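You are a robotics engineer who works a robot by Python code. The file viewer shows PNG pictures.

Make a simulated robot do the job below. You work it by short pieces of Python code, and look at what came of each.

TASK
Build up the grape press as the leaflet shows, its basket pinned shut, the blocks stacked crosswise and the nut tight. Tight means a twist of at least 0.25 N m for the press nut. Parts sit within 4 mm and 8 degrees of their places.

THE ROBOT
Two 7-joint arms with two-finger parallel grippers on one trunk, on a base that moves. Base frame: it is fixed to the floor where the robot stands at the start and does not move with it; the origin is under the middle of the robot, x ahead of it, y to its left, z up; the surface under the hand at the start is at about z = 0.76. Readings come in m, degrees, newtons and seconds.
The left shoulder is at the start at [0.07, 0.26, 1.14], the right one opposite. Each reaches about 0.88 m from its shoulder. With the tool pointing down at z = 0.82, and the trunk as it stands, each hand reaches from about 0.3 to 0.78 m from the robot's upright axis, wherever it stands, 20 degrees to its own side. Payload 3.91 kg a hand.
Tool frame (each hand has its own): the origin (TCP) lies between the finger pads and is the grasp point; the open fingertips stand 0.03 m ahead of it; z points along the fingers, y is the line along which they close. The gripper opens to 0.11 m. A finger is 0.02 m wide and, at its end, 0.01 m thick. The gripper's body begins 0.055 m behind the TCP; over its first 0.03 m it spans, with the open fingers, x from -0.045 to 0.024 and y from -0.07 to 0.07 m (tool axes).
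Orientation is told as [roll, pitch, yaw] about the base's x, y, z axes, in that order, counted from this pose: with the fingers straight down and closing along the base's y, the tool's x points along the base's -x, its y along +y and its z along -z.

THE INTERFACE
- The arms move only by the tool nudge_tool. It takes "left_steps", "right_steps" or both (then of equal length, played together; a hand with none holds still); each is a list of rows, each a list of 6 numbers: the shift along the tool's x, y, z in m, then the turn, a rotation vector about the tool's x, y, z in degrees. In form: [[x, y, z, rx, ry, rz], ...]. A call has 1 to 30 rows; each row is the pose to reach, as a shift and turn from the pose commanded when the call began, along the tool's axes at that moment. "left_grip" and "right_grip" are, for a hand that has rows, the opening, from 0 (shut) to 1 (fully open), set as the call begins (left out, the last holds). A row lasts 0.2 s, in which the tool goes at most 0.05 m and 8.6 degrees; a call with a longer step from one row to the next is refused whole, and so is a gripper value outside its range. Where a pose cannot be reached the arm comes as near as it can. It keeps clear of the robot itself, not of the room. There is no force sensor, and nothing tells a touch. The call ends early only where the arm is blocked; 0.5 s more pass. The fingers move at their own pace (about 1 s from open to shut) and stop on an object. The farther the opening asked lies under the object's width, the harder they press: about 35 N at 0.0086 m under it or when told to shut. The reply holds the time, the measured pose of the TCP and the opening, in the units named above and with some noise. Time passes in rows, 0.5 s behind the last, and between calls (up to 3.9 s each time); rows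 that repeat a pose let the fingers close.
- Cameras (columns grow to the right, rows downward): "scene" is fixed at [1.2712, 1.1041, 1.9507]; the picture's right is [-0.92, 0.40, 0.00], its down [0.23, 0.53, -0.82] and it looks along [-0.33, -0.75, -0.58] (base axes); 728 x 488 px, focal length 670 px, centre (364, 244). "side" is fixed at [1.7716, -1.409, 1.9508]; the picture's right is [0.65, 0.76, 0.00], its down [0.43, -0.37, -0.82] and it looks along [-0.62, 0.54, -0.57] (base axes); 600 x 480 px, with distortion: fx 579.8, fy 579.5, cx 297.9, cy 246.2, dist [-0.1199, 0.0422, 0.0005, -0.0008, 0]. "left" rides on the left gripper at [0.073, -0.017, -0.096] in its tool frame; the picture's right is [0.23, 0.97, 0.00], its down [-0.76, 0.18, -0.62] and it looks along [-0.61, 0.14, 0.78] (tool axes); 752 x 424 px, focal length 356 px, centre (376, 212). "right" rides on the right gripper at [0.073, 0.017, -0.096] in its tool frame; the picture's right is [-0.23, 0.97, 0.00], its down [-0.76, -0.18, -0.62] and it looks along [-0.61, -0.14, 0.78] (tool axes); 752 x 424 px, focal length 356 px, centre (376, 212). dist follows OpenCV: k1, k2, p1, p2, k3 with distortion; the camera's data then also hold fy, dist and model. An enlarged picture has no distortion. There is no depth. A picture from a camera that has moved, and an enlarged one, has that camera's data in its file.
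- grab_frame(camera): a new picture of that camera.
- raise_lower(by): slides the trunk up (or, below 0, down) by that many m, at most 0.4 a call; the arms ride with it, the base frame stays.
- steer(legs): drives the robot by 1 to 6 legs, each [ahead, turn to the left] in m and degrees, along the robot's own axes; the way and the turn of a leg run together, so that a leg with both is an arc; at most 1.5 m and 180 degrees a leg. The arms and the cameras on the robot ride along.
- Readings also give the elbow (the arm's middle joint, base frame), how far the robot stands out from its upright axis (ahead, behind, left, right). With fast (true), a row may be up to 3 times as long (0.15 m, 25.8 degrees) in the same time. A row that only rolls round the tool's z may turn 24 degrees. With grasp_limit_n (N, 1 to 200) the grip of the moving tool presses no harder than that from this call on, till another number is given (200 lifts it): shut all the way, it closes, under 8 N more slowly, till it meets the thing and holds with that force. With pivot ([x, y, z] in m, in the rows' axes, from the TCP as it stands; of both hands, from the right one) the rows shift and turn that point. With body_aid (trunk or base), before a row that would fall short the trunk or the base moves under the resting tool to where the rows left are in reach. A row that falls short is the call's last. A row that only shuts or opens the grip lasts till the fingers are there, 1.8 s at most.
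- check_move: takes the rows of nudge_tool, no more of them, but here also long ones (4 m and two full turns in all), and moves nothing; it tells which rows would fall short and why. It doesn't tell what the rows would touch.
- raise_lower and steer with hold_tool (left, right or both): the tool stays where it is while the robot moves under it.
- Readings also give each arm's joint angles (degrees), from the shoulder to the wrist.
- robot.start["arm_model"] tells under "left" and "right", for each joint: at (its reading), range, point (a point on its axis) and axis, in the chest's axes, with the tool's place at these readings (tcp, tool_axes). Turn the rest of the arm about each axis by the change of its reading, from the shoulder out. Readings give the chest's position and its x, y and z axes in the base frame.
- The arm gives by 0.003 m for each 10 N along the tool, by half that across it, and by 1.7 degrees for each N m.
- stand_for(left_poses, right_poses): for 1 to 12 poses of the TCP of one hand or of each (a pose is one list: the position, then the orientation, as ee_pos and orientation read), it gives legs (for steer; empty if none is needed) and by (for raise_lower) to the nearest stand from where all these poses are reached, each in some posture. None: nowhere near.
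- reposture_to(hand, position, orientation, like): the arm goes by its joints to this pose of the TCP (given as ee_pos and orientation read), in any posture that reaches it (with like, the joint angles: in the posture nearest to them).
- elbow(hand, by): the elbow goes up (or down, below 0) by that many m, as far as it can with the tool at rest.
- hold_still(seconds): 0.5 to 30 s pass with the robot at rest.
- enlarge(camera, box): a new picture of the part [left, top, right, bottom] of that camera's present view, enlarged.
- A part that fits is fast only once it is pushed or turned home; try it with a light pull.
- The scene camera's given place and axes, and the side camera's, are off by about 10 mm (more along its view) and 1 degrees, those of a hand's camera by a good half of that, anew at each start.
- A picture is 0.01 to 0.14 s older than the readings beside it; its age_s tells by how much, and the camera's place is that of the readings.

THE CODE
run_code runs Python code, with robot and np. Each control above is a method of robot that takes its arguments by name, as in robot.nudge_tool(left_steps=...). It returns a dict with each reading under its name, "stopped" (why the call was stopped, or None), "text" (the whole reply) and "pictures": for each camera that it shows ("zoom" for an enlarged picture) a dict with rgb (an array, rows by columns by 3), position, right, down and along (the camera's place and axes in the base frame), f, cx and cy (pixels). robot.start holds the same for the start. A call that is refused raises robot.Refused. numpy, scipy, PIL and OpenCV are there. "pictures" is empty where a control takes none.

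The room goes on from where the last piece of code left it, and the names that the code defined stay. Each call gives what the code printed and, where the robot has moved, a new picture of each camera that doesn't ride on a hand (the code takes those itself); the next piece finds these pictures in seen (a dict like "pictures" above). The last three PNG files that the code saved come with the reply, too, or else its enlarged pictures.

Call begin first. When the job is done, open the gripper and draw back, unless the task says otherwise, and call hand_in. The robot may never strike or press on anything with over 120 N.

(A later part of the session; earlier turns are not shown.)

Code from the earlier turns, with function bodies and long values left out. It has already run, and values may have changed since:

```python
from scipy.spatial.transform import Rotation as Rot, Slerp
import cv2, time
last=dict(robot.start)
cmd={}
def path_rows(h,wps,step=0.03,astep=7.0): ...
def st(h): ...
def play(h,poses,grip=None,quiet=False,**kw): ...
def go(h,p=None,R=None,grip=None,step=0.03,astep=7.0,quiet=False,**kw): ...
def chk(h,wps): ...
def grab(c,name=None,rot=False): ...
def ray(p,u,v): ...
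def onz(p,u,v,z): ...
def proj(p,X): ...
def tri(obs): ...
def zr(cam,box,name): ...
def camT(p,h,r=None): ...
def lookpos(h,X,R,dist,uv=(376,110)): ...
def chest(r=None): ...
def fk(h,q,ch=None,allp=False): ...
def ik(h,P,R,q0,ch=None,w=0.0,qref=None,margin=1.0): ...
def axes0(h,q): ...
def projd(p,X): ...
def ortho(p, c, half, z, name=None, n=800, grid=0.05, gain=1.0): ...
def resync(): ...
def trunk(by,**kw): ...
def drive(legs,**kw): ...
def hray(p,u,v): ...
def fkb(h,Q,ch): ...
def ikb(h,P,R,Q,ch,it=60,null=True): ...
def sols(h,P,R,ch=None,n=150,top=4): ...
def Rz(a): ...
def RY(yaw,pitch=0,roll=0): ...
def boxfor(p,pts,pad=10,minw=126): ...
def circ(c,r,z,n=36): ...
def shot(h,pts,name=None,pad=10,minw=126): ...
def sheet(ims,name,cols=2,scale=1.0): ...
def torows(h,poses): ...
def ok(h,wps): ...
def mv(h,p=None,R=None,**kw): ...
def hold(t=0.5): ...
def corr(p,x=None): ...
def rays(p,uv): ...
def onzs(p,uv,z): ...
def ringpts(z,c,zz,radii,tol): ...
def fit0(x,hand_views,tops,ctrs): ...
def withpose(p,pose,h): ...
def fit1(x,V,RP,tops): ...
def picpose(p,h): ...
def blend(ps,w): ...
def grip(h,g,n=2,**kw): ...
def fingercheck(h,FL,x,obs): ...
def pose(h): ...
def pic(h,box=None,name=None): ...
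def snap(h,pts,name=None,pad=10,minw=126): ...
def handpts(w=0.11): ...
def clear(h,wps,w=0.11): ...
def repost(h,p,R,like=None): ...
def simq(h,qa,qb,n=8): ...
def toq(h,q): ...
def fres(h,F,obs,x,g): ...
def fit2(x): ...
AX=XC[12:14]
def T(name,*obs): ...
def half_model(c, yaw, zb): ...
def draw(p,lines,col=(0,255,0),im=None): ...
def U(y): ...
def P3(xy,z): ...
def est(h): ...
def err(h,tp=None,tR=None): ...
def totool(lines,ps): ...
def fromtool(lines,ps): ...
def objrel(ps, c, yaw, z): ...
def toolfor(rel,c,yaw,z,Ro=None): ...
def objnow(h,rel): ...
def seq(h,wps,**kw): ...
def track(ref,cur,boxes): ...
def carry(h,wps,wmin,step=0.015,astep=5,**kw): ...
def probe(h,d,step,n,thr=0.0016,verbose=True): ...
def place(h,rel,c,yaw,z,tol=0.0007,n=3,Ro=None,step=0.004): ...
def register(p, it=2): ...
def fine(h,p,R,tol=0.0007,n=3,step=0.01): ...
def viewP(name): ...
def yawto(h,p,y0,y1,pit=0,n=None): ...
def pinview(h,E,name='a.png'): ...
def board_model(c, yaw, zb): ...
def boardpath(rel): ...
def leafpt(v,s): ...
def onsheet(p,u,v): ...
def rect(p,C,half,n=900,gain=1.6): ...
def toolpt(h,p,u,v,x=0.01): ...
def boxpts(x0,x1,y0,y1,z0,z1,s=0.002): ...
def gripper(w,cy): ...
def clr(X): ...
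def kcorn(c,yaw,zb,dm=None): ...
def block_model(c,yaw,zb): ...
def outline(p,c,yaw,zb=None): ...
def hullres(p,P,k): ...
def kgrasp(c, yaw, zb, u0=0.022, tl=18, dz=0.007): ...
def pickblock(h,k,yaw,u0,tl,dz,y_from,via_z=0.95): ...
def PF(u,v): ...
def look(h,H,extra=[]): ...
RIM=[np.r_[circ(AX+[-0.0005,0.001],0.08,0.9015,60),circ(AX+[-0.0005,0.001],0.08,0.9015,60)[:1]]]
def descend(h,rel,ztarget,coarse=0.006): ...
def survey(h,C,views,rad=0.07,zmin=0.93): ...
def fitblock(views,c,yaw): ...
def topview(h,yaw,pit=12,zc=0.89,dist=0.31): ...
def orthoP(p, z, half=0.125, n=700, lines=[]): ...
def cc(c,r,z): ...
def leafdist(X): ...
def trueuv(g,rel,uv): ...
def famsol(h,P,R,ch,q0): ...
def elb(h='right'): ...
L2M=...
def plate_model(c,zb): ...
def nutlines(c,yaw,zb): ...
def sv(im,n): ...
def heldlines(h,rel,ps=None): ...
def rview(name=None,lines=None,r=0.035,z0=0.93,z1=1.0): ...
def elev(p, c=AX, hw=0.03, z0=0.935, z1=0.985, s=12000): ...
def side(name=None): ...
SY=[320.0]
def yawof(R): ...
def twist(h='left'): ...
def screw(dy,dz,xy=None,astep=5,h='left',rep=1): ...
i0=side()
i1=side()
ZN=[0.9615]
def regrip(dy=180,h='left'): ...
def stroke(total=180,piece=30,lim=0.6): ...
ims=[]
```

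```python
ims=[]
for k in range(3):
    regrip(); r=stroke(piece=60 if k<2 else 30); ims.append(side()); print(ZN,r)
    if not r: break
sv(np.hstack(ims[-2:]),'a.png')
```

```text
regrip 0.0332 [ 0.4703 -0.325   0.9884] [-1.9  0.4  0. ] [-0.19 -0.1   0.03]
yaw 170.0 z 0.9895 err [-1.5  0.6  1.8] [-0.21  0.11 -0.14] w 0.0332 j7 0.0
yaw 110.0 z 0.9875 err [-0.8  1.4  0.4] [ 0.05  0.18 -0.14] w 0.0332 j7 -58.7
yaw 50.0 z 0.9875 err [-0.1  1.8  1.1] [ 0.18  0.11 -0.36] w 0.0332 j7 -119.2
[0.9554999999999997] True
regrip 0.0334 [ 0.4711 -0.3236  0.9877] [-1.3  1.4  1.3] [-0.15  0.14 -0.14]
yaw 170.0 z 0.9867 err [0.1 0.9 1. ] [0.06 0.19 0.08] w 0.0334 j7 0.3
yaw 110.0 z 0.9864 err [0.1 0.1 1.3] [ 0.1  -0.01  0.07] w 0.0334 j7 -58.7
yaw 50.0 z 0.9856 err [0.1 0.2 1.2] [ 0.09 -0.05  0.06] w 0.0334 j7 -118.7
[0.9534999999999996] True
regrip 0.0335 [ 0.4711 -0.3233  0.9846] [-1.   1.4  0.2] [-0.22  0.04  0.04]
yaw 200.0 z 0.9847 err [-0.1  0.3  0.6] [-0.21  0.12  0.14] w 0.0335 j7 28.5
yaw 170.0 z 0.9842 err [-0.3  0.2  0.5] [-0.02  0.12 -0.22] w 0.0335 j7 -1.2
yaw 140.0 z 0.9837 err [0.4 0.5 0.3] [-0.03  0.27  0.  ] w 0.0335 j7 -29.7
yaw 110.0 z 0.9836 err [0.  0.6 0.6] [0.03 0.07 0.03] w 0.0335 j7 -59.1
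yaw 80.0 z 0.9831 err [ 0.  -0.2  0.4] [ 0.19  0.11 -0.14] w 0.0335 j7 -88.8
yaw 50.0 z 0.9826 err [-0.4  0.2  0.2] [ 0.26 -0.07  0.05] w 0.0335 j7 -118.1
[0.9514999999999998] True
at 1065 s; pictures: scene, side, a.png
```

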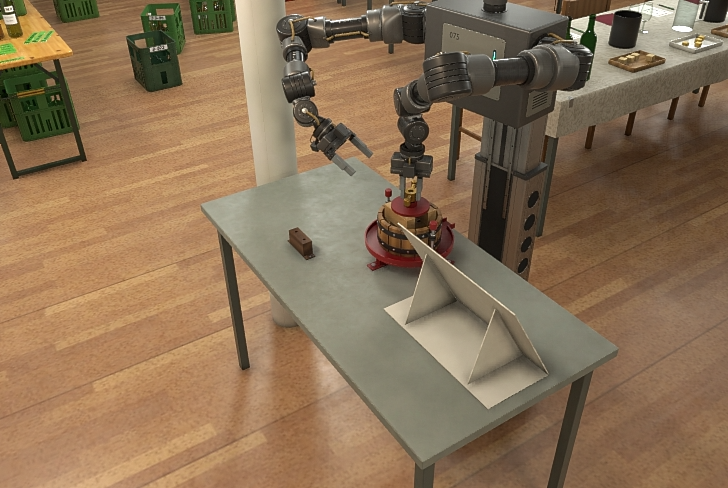

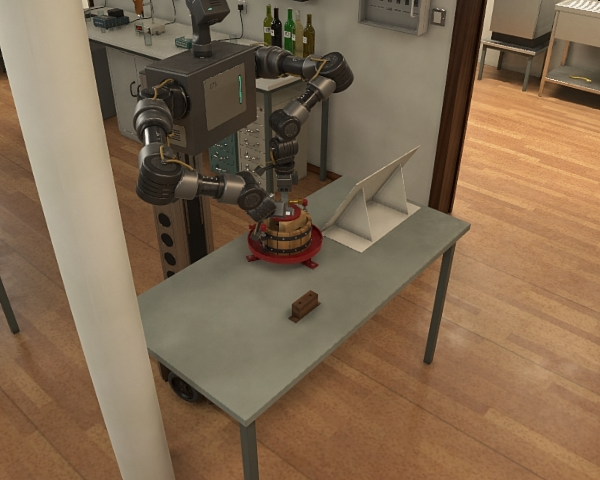

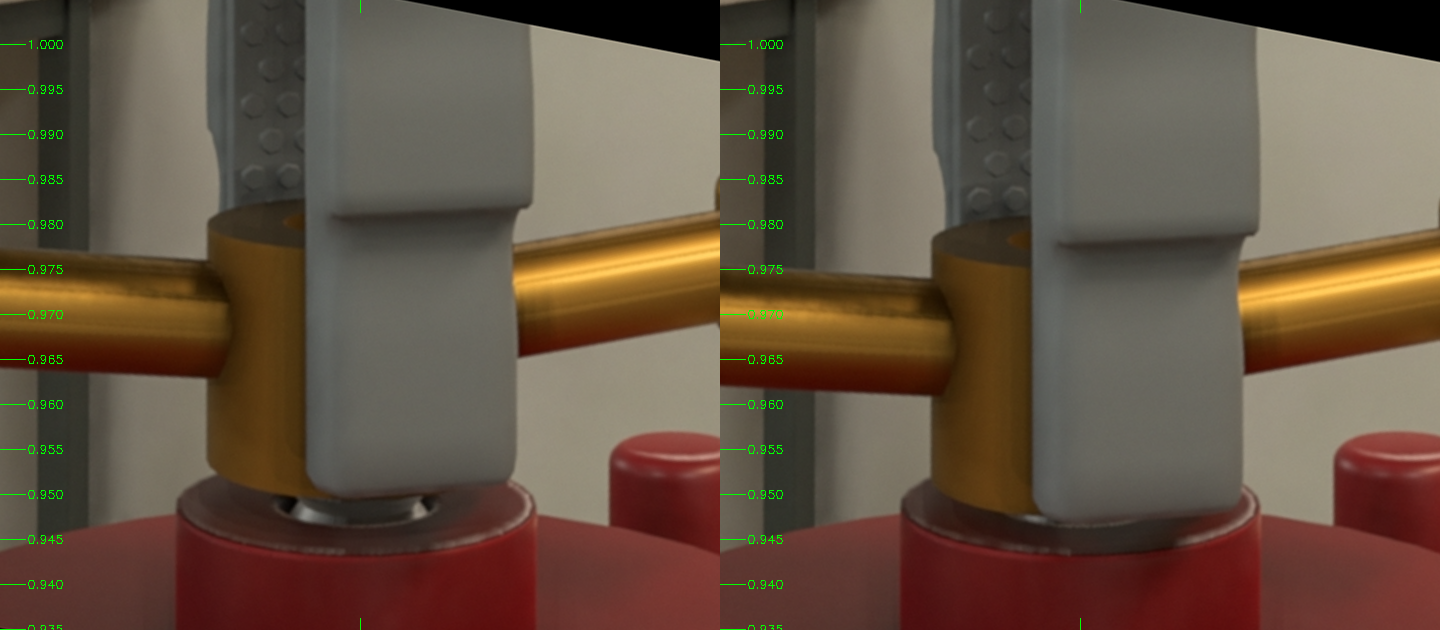

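```python
regrip(); r=stroke(total=150,piece=15,lim=0.5); i0=side(); print(ZN,r,last['chest position'])
sv(i0,'a.png')
```

```text
regrip 0.0335 [ 0.4709 -0.3234  0.9832] [-0.7  1.7  0.8] [-0.1  -0.1  -0.05]
yaw 215.0 z 0.9830 err [0.  1.7 0.7] [-0.18 -0.14  0.01] w 0.0335 j7 44.4
yaw 200.0 z 0.9830 err [-0.3  1.2  0.9] [-0.21 -0.11 -0.05] w 0.0335 j7 29.4
yaw 185.0 z 0.9827 err [-0.4  1.2  0.8] [-0.29 -0.03  0.2 ] w 0.0335 j7 14.9
yaw 170.0 z 0.9813 err [-1.   0.4 -0.4] [-0.23  0.03 -0.18] w 0.0335 j7 -0.1
yaw 155.0 z 0.9815 err [-1.2 -0.2 -0.1] [-0.25  0.11 -0.17] w 0.0335 j7 -15.0
yaw 140.0 z 0.9812 err [-1.4 -0.1 -0.2] [-0.24  0.05  0.07] w 0.0335 j7 -29.6
yaw 125.0 z 0.9810 err [-1.   0.2 -0.2] [-0.23  0.02  0.23] w 0.0335 j7 -44.2
yaw 110.0 z 0.9819 err [-0.   1.7  0.9] [-0.29  0.15 -0.16] w 0.0335 j7 -59.1
yaw 95.0 z 0.9816 err [-0.4  1.6  0.7] [-0.29  0.12 -0.01] w 0.0335 j7 -73.9
yaw 80.0 z 0.9815 err [-0.   1.9  0.8] [-0.14  0.1   0.04] w 0.0335 j7 -88.7
[0.9498333333333333] True [0.1324, -0.433, 1.3308]
at 1085 s; pictures: scene, side, a.png
```

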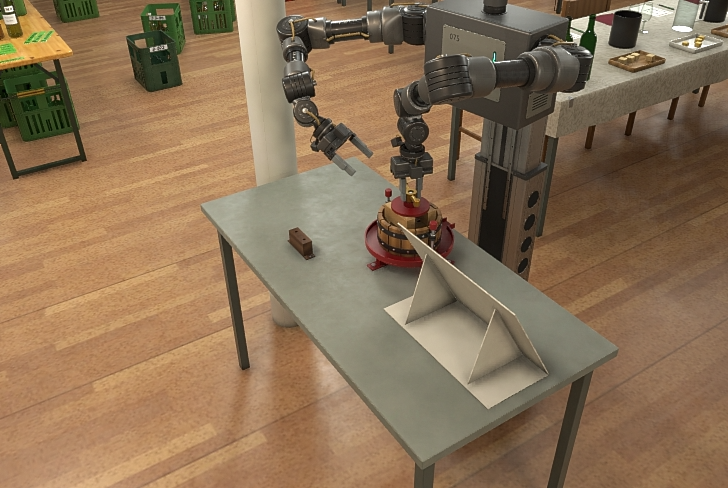

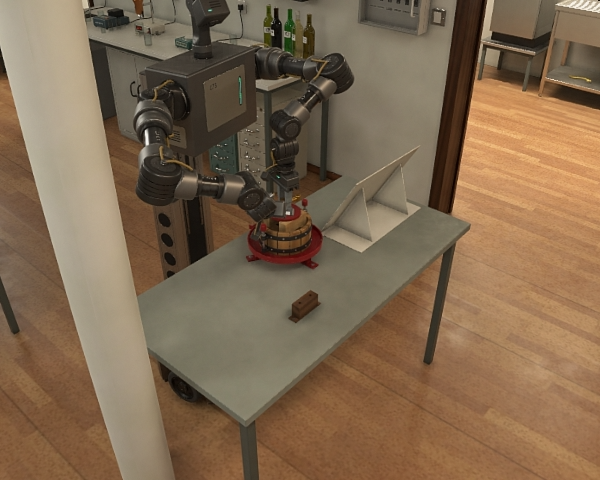

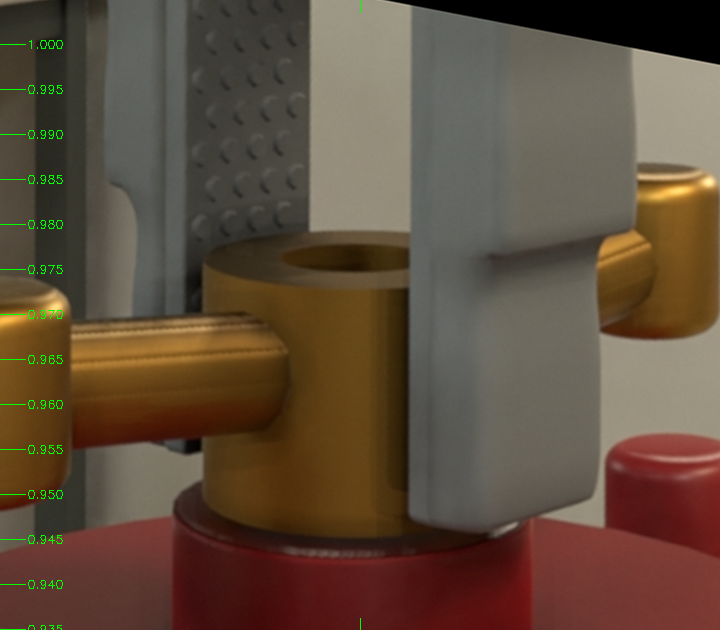

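```python
regrip()
for i in range(40):
    good,e,d,ea=screw(-4,-0.004*4/360,xy=AX+[0.0004,-0.0008],astep=2); ZN[0]-=0.004*4/360
    if not good or ea[2]>0.5: break
side('a.png'); pl=pic('left',name='b.png')
```

```text
regrip 0.0336 [ 0.4716 -0.3229  0.982 ] [-1.4  1.8  1.3] [-0.13  0.12  0.08]
yaw 256.0 z 0.9820 err [0.1 1.9 1.3] [-0.24  0.05  0.05] w 0.0336 j7 84.3
yaw 252.0 z 0.9819 err [0.4 2.2 1.3] [-0.17 -0.01  0.  ] w 0.0336 j7 80.4
yaw 248.0 z 0.9818 err [0.3 2.2 1.2] [-0.16  0.04 -0.01] w 0.0336 j7 76.4
yaw 244.0 z 0.9817 err [0.5 1.7 1.2] [-0.19 -0.04  0.14] w 0.0336 j7 72.4
yaw 240.0 z 0.9819 err [0.5 1.9 1.3] [-0.22  0.03  0.18] w 0.0336 j7 68.5
yaw 236.0 z 0.9819 err [0.3 1.8 1.4] [-0.18 -0.05 -0.22] w 0.0336 j7 64.3
yaw 232.0 z 0.9817 err [-0.2  2.1  1.3] [-0.22 -0.02 -0.05] w 0.0336 j7 60.2
yaw 228.0 z 0.9817 err [-0.1  1.9  1.3] [-0.16 -0.06  0.07] w 0.0336 j7 56.5
yaw 224.0 z 0.9813 err [0.1 2.  1. ] [-0.14 -0.15  0.19] w 0.0336 j7 52.7
yaw 220.0 z 0.9816 err [0.5 1.7 1.3] [-0.12 -0.26 -0.14] w 0.0336 j7 48.5
yaw 216.0 z 0.9817 err [0.2 1.2 1.4] [-0.01 -0.25 -0.04] w 0.0336 j7 44.7
yaw 212.0 z 0.9816 err [0.2 1.6 1.4] [-0.11 -0.31  0.03] w 0.0336 j7 40.8
yaw 208.0 z 0.9814 err [0.3 1.4 1.2] [-0.15 -0.35 -0.06] w 0.0336 j7 36.9
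yaw 204.0 z 0.9813 err [0.3 1.3 1.2] [ 0.01 -0.43  0.05] w 0.0336 j7 33.1
yaw 200.0 z 0.9814 err [0.8 0.8 1.3] [-0.03 -0.34  0.11] w 0.0336 j7 29.1
yaw 196.0 z 0.9813 err [0.9 1.  1.3] [ 0.02 -0.32  0.11] w 0.0336 j7 25.3
yaw 192.0 z 0.9813 err [0.4 1.1 1.3] [-0.07 -0.27  0.31] w 0.0336 j7 21.4
yaw 188.0 z 0.9811 err [0.7 1.3 1.2] [-0.02 -0.26  0.19] w 0.0336 j7 17.0
yaw 184.0 z 0.9811 err [0.4 1.  1.3] [-0.2  -0.33  0.19] w 0.0336 j7 13.1
yaw 180.0 z 0.9815 err [ 0.3 -0.1  1.6] [-0.12 -0.17  0.26] w 0.0336 j7 9.2
yaw 176.0 z 0.9813 err [0.1 0.6 1.5] [-0.23 -0.31  0.31] w 0.0336 j7 5.3
yaw 172.0 z 0.9815 err [0.  0.5 1.8] [-0.12 -0.31  0.05] w 0.0336 j7 1.2
yaw 168.0 z 0.9812 err [-0.   0.1  1.5] [-0.2  -0.27  0.05] w 0.0336 j7 -2.7
yaw 164.0 z 0.9812 err [0.2 0.4 1.5] [-0.23 -0.34 -0.02] w 0.0336 j7 -6.7
yaw 160.0 z 0.9814 err [0.1 0.7 1.7] [-0.24 -0.25  0.05] w 0.0336 j7 -10.5
yaw 156.0 z 0.9814 err [-0.1  0.2  1.8] [-0.27 -0.22  0.16] w 0.0336 j7 -14.3
yaw 152.0 z 0.9813 err [-0.1  0.4  1.7] [-0.27 -0.13  0.18] w 0.0336 j7 -18.4
yaw 148.0 z 0.9812 err [-0.   0.5  1.7] [-0.37 -0.13  0.16] w 0.0336 j7 -22.4
yaw 144.0 z 0.9811 err [0.1 0.2 1.7] [-0.31 -0.17  0.16] w 0.0336 j7 -25.9
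yaw 140.0 z 0.9811 err [0.1 0.4 1.7] [-0.29 -0.11  0.07] w 0.0336 j7 -29.8
yaw 136.0 z 0.9809 err [0.2 0.2 1.6] [-0.36 -0.25  0.17] w 0.0336 j7 -33.7
yaw 132.0 z 0.9809 err [-0.4  0.   1.6] [-0.33 -0.11  0.06] w 0.0336 j7 -37.8
yaw 128.0 z 0.9807 err [-0.3  0.3  1.5] [-0.41 -0.15  0.45] w 0.0336 j7 -41.3
yaw 124.0 z 0.9807 err [-0.2  0.1  1.5] [-0.43 -0.1   0.46] w 0.0336 j7 -45.2
yaw 120.0 z 0.9810 err [-0.1  0.7  1.8] [-0.44 -0.14  0.22] w 0.0336 j7 -49.4
yaw 116.0 z 0.9806 err [0.4 0.3 1.5] [-0.39 -0.17  0.31] w 0.0333 j7 -53.1
yaw 112.0 z 0.9803 err [-0.3  2.1  1.2] [-0.25 -0.04  0.49] w 0.0332 j7 -57.1
yaw 108.0 z 0.9800 err [-0.9  3.   0.9] [-0.22  0.07  0.34] w 0.033 j7 -61.1
yaw 104.0 z 0.9803 err [-0.5  3.5  1.3] [-0.15  0.18  0.19] w 0.0325 j7 -65.2
yaw 100.0 z 0.9802 err [-0.5  3.7  1.2] [-0.04  0.12  0.58] w 0.0326 j7 -68.7
at 1124 s; pictures: scene, side, a.png, b.png
```

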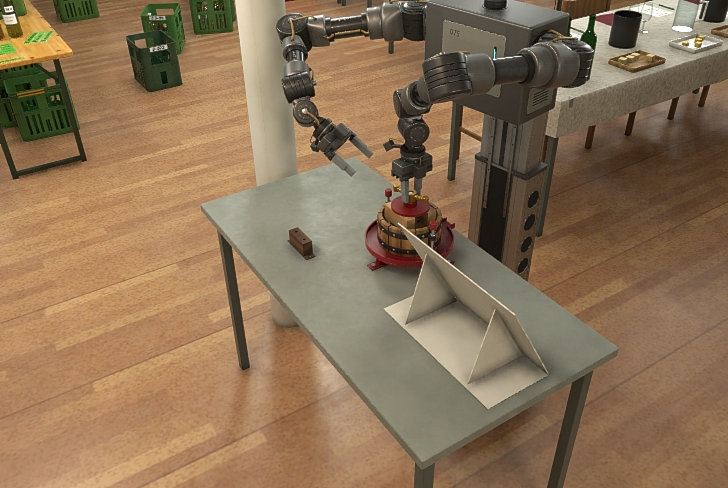

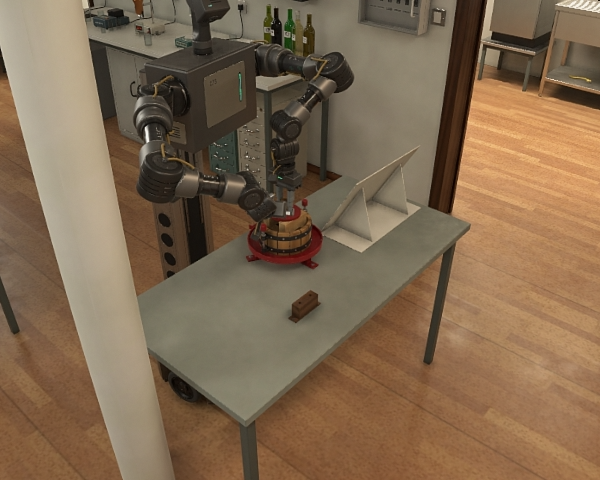

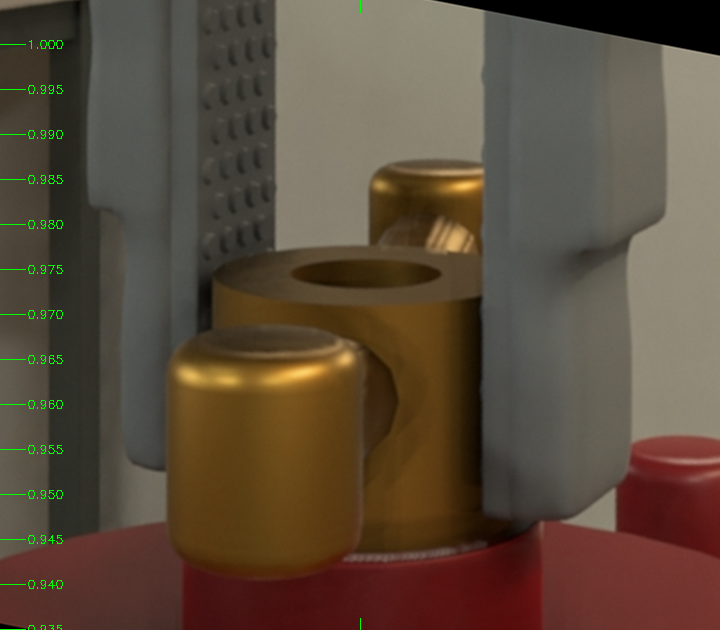

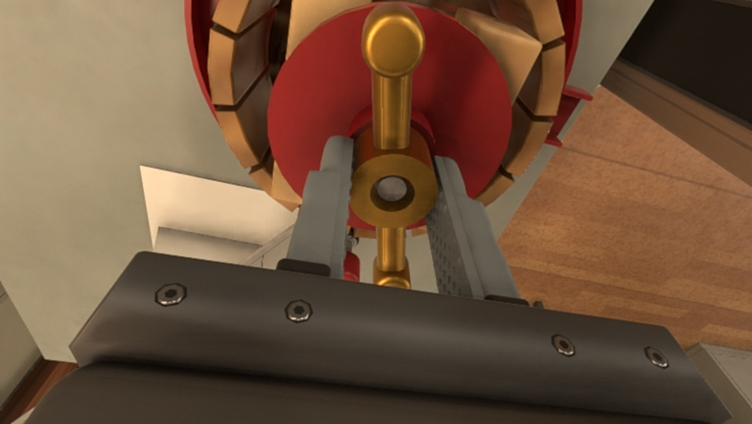

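```python
print(grip('left',0.51,4)); hold(0.5); print(twist())
p,R=cmd['left']; ZN[0]=0.9487
up=P3(AX,ZN[0]+0.0317+0.04); go('left',up,R,step=0.01)
play('left',[(up,Rz(8*i)@R) for i in range(1,24)],quiet=True); SY[0]+=184; hold(1.0); st('left')
pl=snap('left',np.r_[circ(AX,0.065,0.95),circ(AX,0.065,0.977)],pad=0); 
sv(draw(pl,nutlines(AX,115,ZN[0])),'b.png'); side('a.png')
```

```text
0.0568
(array([ 0.46966285, -0.32350726,  0.98170962]), array([-0.00175781,  0.00145811,  0.00275407]), array([-0.05403994,  0.12891416,  0.00027485]))
left pos [0.4685, -0.3235, 1.0237] ori [0.0, 0.0, 99.9] w 0.0568 q [103.9, -8.4, -119.0, 117.1, -56.4, -0.9, -66.5] t 1127.3
left pos [0.4699, -0.3239, 1.0229] ori [0.0, -0.3, -76.1] w 0.0568 q [93.9, -4.2, -108.3, 115.9, -71.3, -4.6, 114.6] t 1133.3
at 1133 s; pictures: scene, side, b.png, a.png
```

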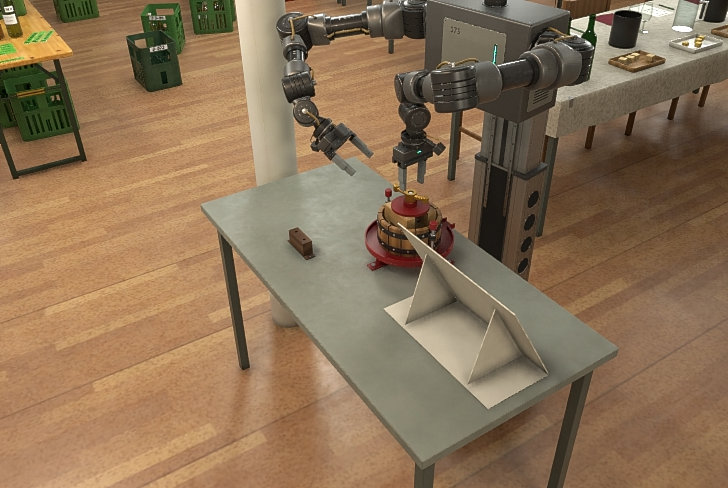

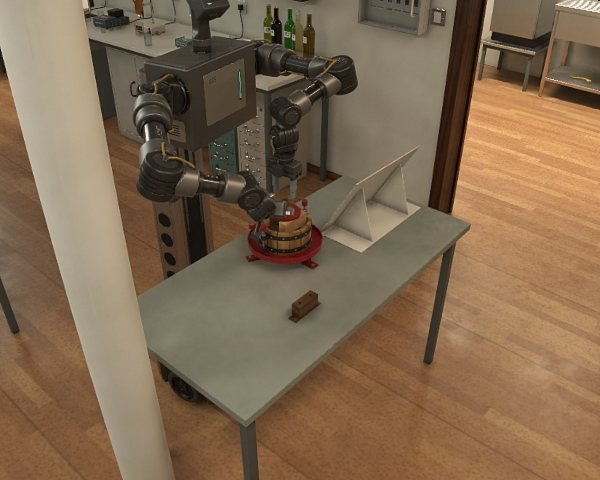

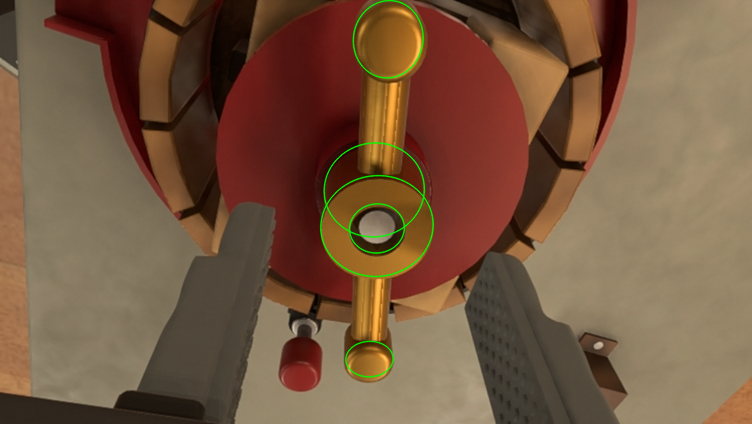

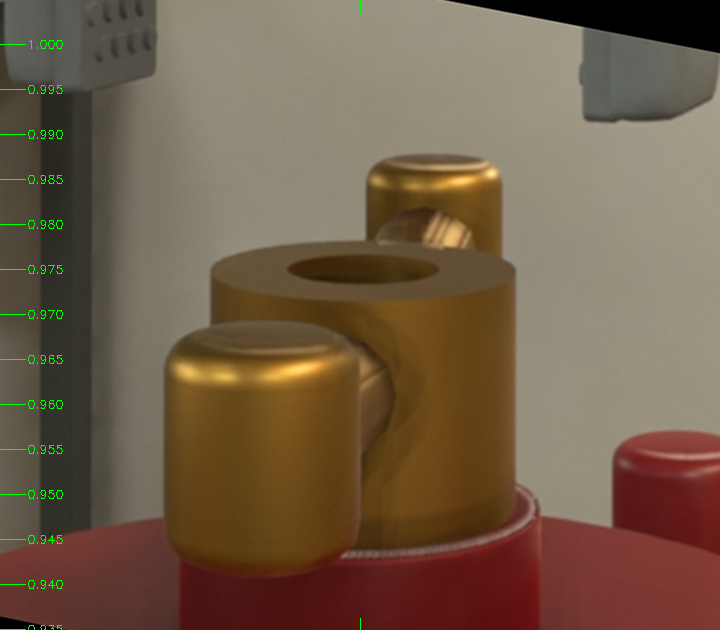

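```python
R=cmd['left'][1]
fine('left',P3(AX,0.9765),R,step=0.008)
good,e,d,ea=screw(-34,0)   # -> 250
good,e,d,ea=screw(0,0,xy=cmd['left'][0][:2]-0.7*(e[:2]-AX),rep=2)
LOG=[]
for i in range(24):
    good,e,d,ea=screw(-1,0,rep=1); LOG.append((SY[0],ea[2],last['left_gripper_width']))
    if not good or ea[2]>0.75: break
side('a.png'); pl=snap('left',np.r_[circ(AX,0.065,0.95),circ(AX,0.065,0.977)],pad=0); sv(draw(pl,nutlines(AX,115,ZN[0])),'b.png')
```

```text
err mm [0.2 0.  2.1] deg [-0.15 -0.22 -0.04] w 0.0568
yaw 250.0 z 0.9783 err [-1.4  2.1  1.8] [-0.09  0.01 -0.24] w 0.0568 j7 78.0
yaw 250.0 z 0.9781 err [-0.5  1.9  1.6] [-0.1   0.   -0.14] w 0.0568 j7 78.1
yaw 249.0 z 0.9794 err [-0.9  1.7  2.9] [-0.12 -0.01 -0.16] w 0.0568 j7 77.1
yaw 248.0 z 0.9781 err [-2.5  1.7  1.6] [-0.06  0.09 -0.1 ] w 0.0568 j7 76.2
yaw 247.0 z 0.9778 err [-2.1  1.6  1.3] [-0.14  0.1   0.08] w 0.0568 j7 75.4
yaw 246.0 z 0.9790 err [-1.1  0.9  2.5] [-0.12  0.05 -0.06] w 0.0568 j7 74.0
yaw 245.0 z 0.9785 err [-0.6  0.6  2. ] [-0.12  0.13 -0.02] w 0.0568 j7 72.9
yaw 244.0 z 0.9791 err [-2.   1.2  2.6] [-0.14  0.15 -0.07] w 0.0568 j7 72.0
yaw 243.0 z 0.9789 err [-1.3  2.1  2.4] [-0.13  0.13 -0.1 ] w 0.0568 j7 71.0
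yaw 242.0 z 0.9781 err [-1.   1.4  1.6] [-0.09  0.15 -0.07] w 0.0568 j7 69.8
yaw 241.0 z 0.9780 err [-1.   1.   1.5] [-0.05  0.21 -0.09] w 0.0568 j7 69.0
yaw 240.0 z 0.9776 err [-0.8  1.1  1.1] [-0.    0.21 -0.07] w 0.0568 j7 67.9
yaw 239.0 z 0.9780 err [-0.5  1.2  1.5] [-0.25 -0.25 -0.13] w 0.0568 j7 67.1
yaw 238.0 z 0.9787 err [-1.6  1.9  2.2] [-0.15 -0.28 -0.25] w 0.0568 j7 66.2
yaw 237.0 z 0.9786 err [-1.3  2.1  2.1] [-0.24 -0.22 -0.12] w 0.0568 j7 65.2
yaw 236.0 z 0.9787 err [-1.1  1.8  2.2] [-0.19 -0.29  0.22] w 0.0568 j7 64.5
yaw 235.0 z 0.9782 err [-0.9  2.3  1.7] [-0.24 -0.34  0.65] w 0.0571 j7 64.0
yaw 234.0 z 0.9782 err [-0.8  1.8  1.7] [-0.13 -0.05  0.52] w 0.0572 j7 62.8
yaw 233.0 z 0.9782 err [-0.8  2.5  1.7] [-0.08 -0.1   0.46] w 0.0572 j7 61.8
yaw 232.0 z 0.9785 err [-1.1  2.3  2. ] [-0.14 -0.07  0.55] w 0.0572 j7 60.9
yaw 231.0 z 0.9782 err [-0.9  2.4  1.7] [-0.08 -0.11  0.78] w 0.0572 j7 60.1
at 1150 s; pictures: scene, side, a.png, b.png
```

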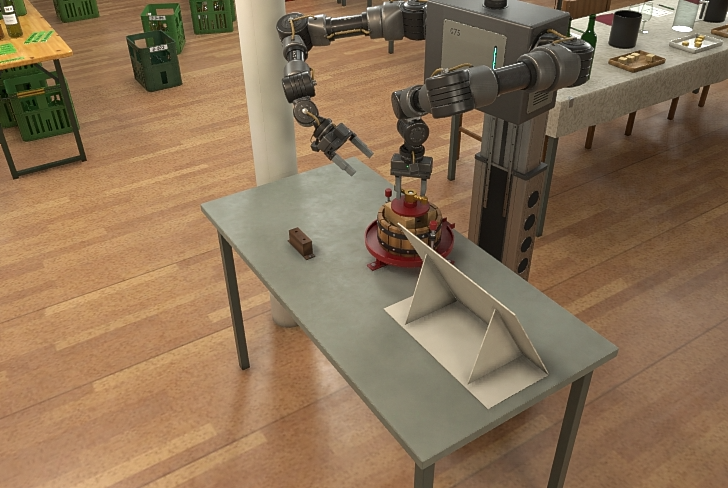

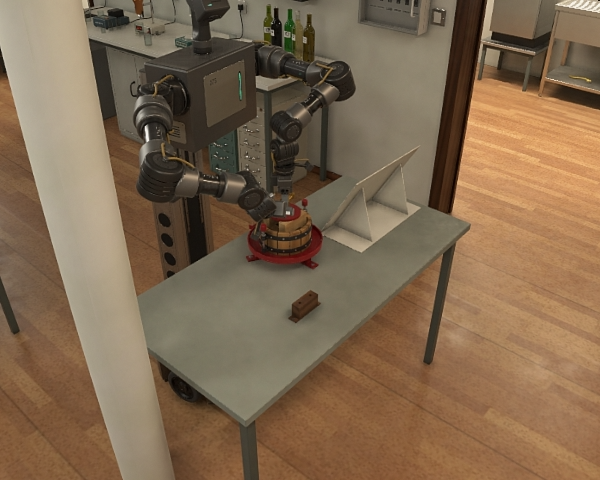

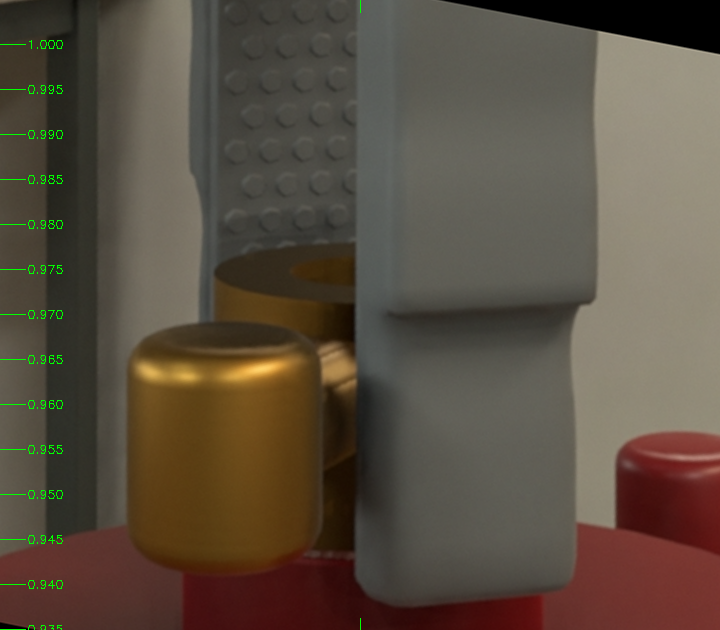

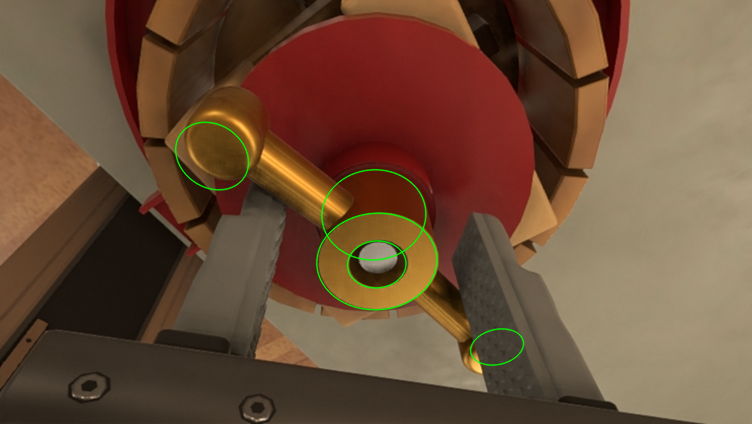

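```python
for i in range(16):
    good,e,d,ea=screw(-1.5,0,rep=1); LOG.append((SY[0],ea[2],last['left_gripper_width']))
    if not good or ea[2]>1.4 or np.mean([l[1] for l in LOG[-3:]])>1.0: break
side('a.png'); pl=pic('left'); sv(draw(pl,L2M,(0,255,255),draw(pl,nutlines(AX,115,ZN[0]))),'b.png')
```

```text
yaw 229.5 z 0.9783 err [-1.4  2.2  1.8] [ 0.03 -0.33  0.6 ] w 0.0572 j7 58.8
yaw 228.0 z 0.9784 err [-1.   2.5  1.9] [-0.31 -0.12  0.66] w 0.0574 j7 57.0
yaw 226.5 z 0.9783 err [-1.1  2.3  1.8] [-0.22 -0.12  0.65] w 0.0574 j7 55.6
yaw 225.0 z 0.9784 err [-0.9  2.5  1.9] [-0.31 -0.02  1.  ] w 0.0574 j7 54.3
yaw 223.5 z 0.9785 err [-1.1  2.4  2. ] [-0.35 -0.06  0.78] w 0.0574 j7 52.6
yaw 222.0 z 0.9780 err [-0.9  2.7  1.5] [-0.31  0.02  0.86] w 0.0574 j7 51.2
yaw 220.5 z 0.9785 err [-1.   2.4  2. ] [-0.37 -0.05  0.67] w 0.0574 j7 49.6
yaw 219.0 z 0.9782 err [-1.   2.2  1.7] [-0.31  0.11  1.1 ] w 0.0574 j7 48.3
yaw 217.5 z 0.9777 err [-1.2  2.5  1.2] [-0.36  0.21  0.88] w 0.0574 j7 46.7
yaw 216.0 z 0.9782 err [-0.8  2.5  1.7] [-0.34  0.22  1.06] w 0.0574 j7 45.3
at 1156 s; pictures: scene, side, a.png, b.png
```

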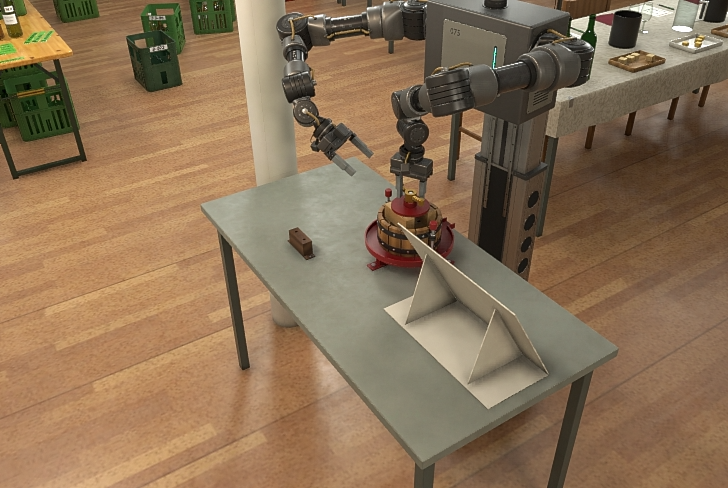

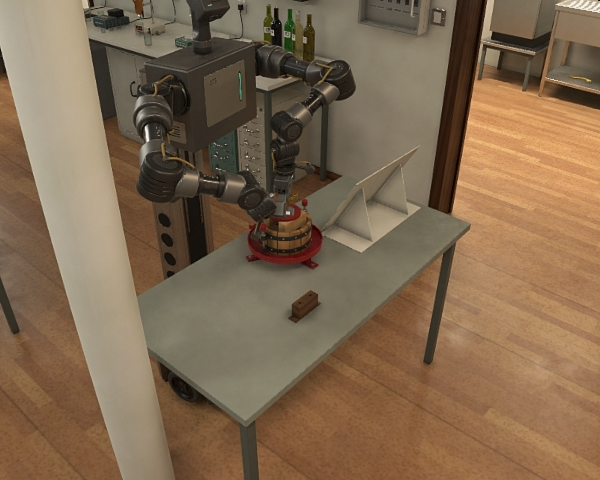

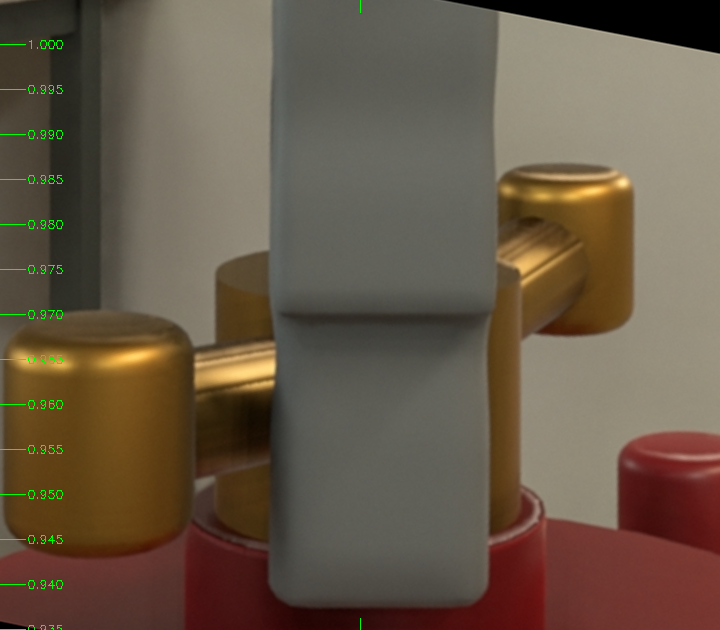

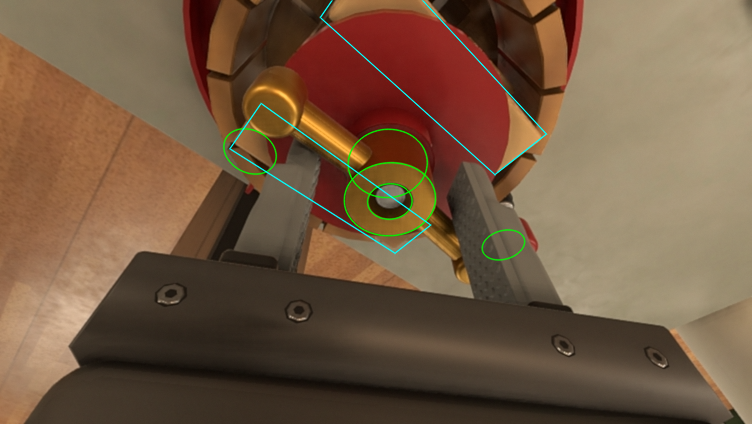

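```python
def rotbetween(pa,pb,z=0.90):
    ga=cv2.cvtColor(pa['rgb'],cv2.COLOR_RGB2GRAY); gb=cv2.cvtColor(pb['rgb'],cv2.COLOR_RGB2GRAY)
    m=np.zeros_like(ga); m[5:160,185:245]=255; m[5:160,520:590]=255; m[5:55,245:520]=255
    a=cv2.goodFeaturesToTrack(ga,80,0.02,6,mask=m); b,s,_=cv2.calcOpticalFlowPyrLK(ga,gb,a,None,winSize=(17,17),maxLevel=3)
    a=a[s[:,0]==1,0]; b=b[s[:,0]==1,0]
    A=np.array([onz(pa,u+.5,v+.5,z)[:2] for u,v in a]); B=np.array([onz(pa,u+.5,v+.5,z)[:2] for u,v in b])
    M,inl=cv2.estimateAffinePartial2D((A-AX)*1000,(B-AX)*1000,ransacReprojThreshold=0.6)
    return -np.degrees(np.arctan2(M[1,0],M[0,0])),int(inl.sum()),len(A)
hold(1.0); p0=pic('left'); nut_before=side()
tot=0
for dy in (0.7,0.7,0.8,0.8,1.0,1.0):
    screw(dy,0,rep=2); tot+=dy; hold(0.5); r=rotbetween(p0,pic('left')); print('   commanded back %.2f, seen %.2f, unwound %.2f deg -> %.2f N m'%(tot,r[0],tot-r[0],(tot-r[0])/1.7),r[1:])
sv(np.hstack([nut_before,side()]),'a.png')
```

```text
yaw 216.7 z 0.9782 err [-0.8  2.5  1.7] [-0.34  0.23  0.27] w 0.0574 j7 45.2
   commanded back 0.70, seen 0.05, unwound 0.65 deg -> 0.38 N m (36, 37)
yaw 217.4 z 0.9788 err [-1.   2.1  2.3] [-0.13  0.18  0.09] w 0.0566 j7 45.8
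   commanded back 1.40, seen 0.57, unwound 0.83 deg -> 0.49 N m (34, 37)
yaw 218.2 z 0.9789 err [-0.6  1.8  2.4] [-0.31  0.18 -0.16] w 0.0567 j7 46.2
   commanded back 2.20, seen 1.06, unwound 1.14 deg -> 0.67 N m (27, 35)
yaw 219.0 z 0.9791 err [-0.6  1.4  2.6] [-0.33 -0.18 -0.02] w 0.0567 j7 47.4
   commanded back 3.00, seen 1.89, unwound 1.11 deg -> 0.65 N m (20, 35)
yaw 220.0 z 0.9785 err [0.  1.7 2. ] [-0.36 -0.25 -0.04] w 0.0567 j7 48.3
   commanded back 4.00, seen 2.93, unwound 1.07 deg -> 0.63 N m (16, 35)
yaw 221.0 z 0.9787 err [-1.2  1.8  2.2] [-0.31 -0.24 -0.05] w 0.0567 j7 49.4
   commanded back 5.00, seen 4.00, unwound 1.00 deg -> 0.59 N m (14, 35)
at 1164 s; pictures: scene, side, a.png
```

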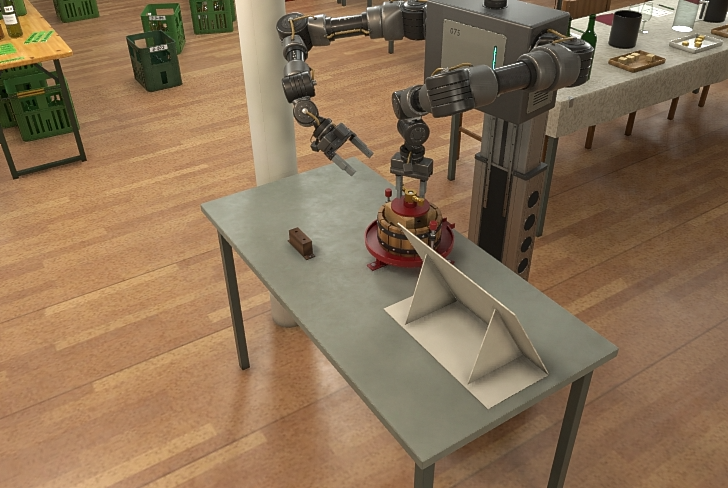

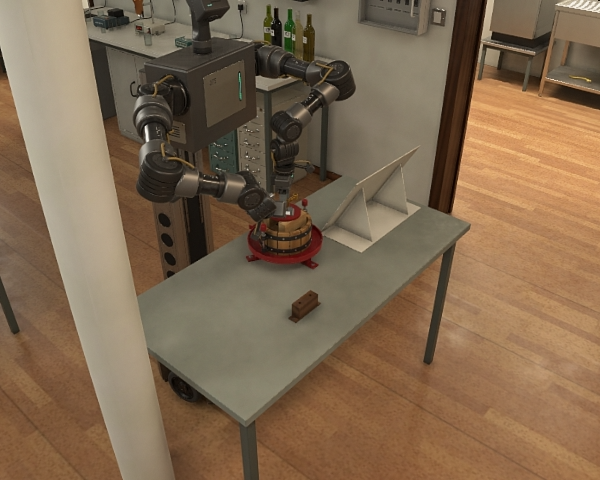

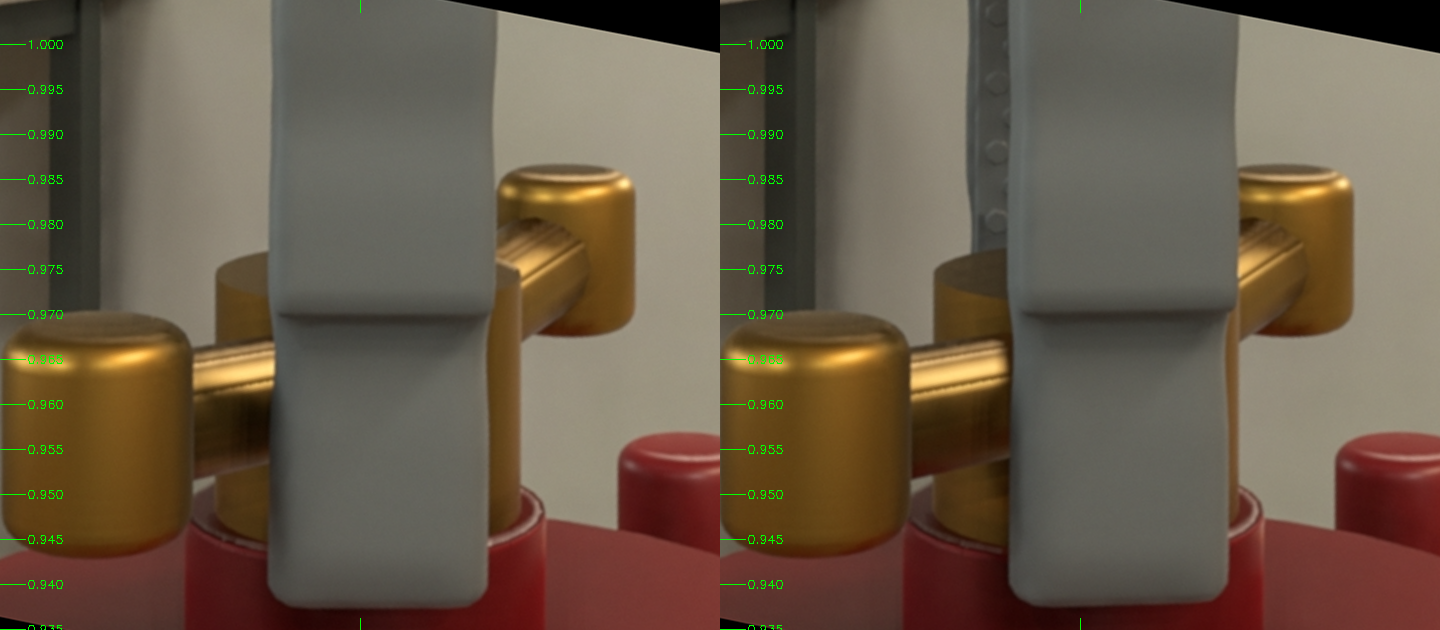

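```python
screw(25,0)
mv('left',P3(AX,1.07),cmd['left'][1],step=0.01); grip('left',1.0,3)
mv('left',np.array([0.42,-0.16,1.10]),RY(250),step=0.02); hold(1.0)
i0=side()
pl=snap('left',np.r_[circ(AX,0.13,0.80),circ(AX,0.12,0.98)],pad=0)
sv(i0,'a.png'); sv(pl['rgb'],'b.png')
```

```text
yaw 246.0 z 0.9783 err [-1.7  1.   1.8] [-0.16 -0.16 -0.13] w 0.0567 j7 73.4
left pos [0.4695, -0.3222, 1.072] ori [0.2, -0.2, -114.2] w 0.0567 q [101.3, -3.6, -105.7, 119.4, -70.1, 1.7, 79.5] t 1167.9
left pos [0.4193, -0.1591, 1.1016] ori [0.3, -0.5, -110.3] w 0.1103 q [106.4, 24.2, -109.0, 139.8, -70.5, 0.5, 74.7] t 1171.7
at 1173 s; pictures: scene, side, a.png, b.png
```

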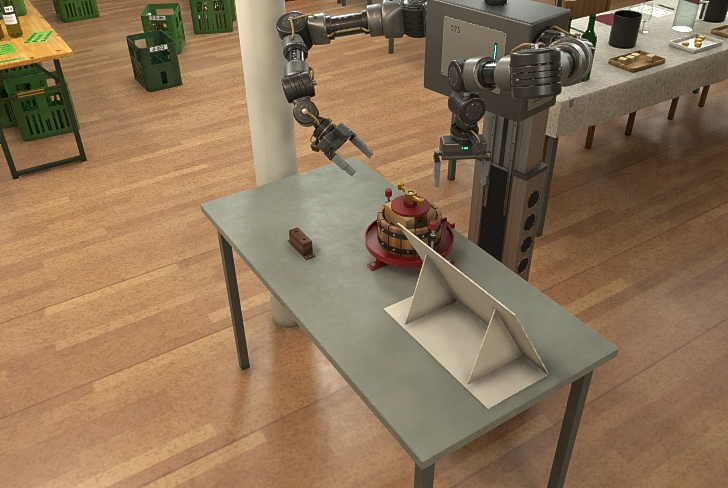

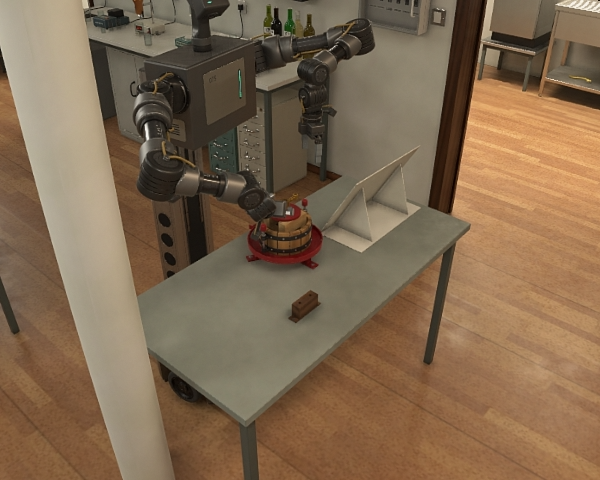

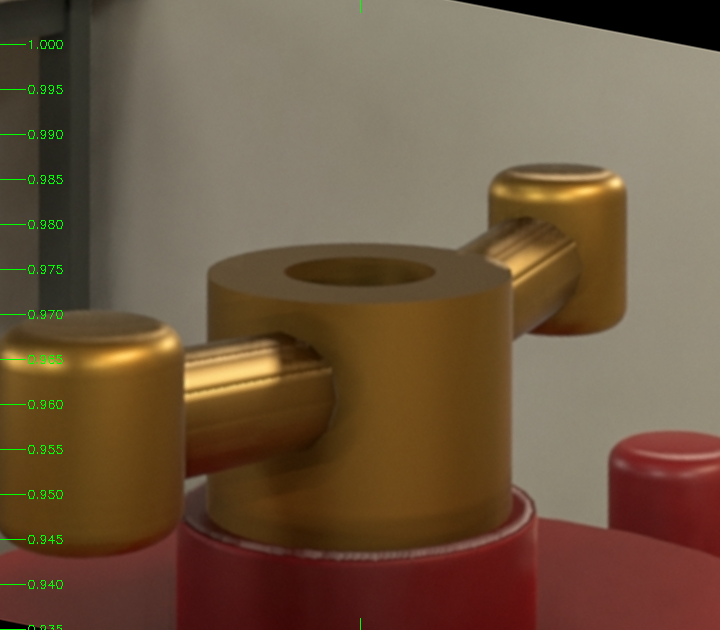

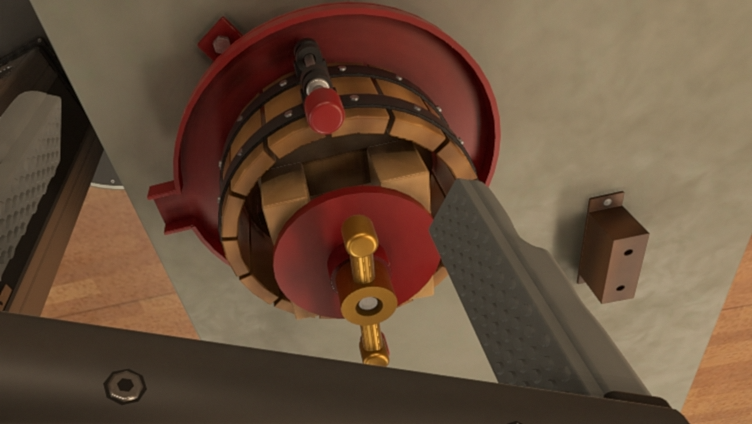

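```python
mv('left',np.array([0.38,0.02,1.10]),RY(250),step=0.025)
mv('right',np.array([0.60,-0.50,1.10]),RY(135,-25),step=0.02)
outs=[]
for yw,pit in ((130,-12),(189,8)):
    R=RY(yw,pit); p=lookpos('right',P3(AX,0.90),R,0.33,(376,125)); p[2]=max(p[2],1.07)
    print(p.round(3),clear('right',[(p,R)]))
    mv('right',p,R,astep=7,step=0.02); hold(0.8)
    outs.append(snap('right',np.r_[circ(AX,0.12,0.86),circ(AX,0.12,0.93)],pad=0))
zr=RIM[0][0,2] if isinstance(RIM,list) else 0.9015
sheet([draw(p,list(RIM)+list(L2M)) for p in outs]+[p['rgb'] for p in outs],'a.png')
sv(np.hstack([orthoP(outs[1],0.9015,lines=RIM),orthoP(outs[1],0.924,lines=L2M)]),'b.png')
```

```text
left pos [0.3782, 0.0212, 1.1021] ori [0.1, -0.3, -110.4] w 0.1103 q [114.2, 57.6, -120.5, 135.6, -73.7, 2.1, 36.4] t 1174.9
right pos [0.6001, -0.4988, 1.1024] ori [0.1, -25.0, 134.9] w 0.1093 q [99.9, 45.6, -106.9, 119.0, -59.6, 18.6, 48.9] t 1176.3
[ 0.526 -0.412  1.086] [0.199 0.401 0.127]
right pos [0.5236, -0.4101, 1.0851] ori [-0.1, -12.2, 129.9] w 0.1093 q [100.8, 22.3, -106.5, 128.8, -62.1, 1.5, 83.5] t 1178.0
[ 0.506 -0.333  1.11 ] [0.157 0.51  0.113]
right pos [0.5049, -0.333, 1.112] ori [0.3, 7.8, -171.0] w 0.1093 q [109.3, -2.5, -106.7, 122.3, -70.5, 1.6, 42.1] t 1181.2
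at 1182 s; pictures: scene, side, a.png, b.png
```

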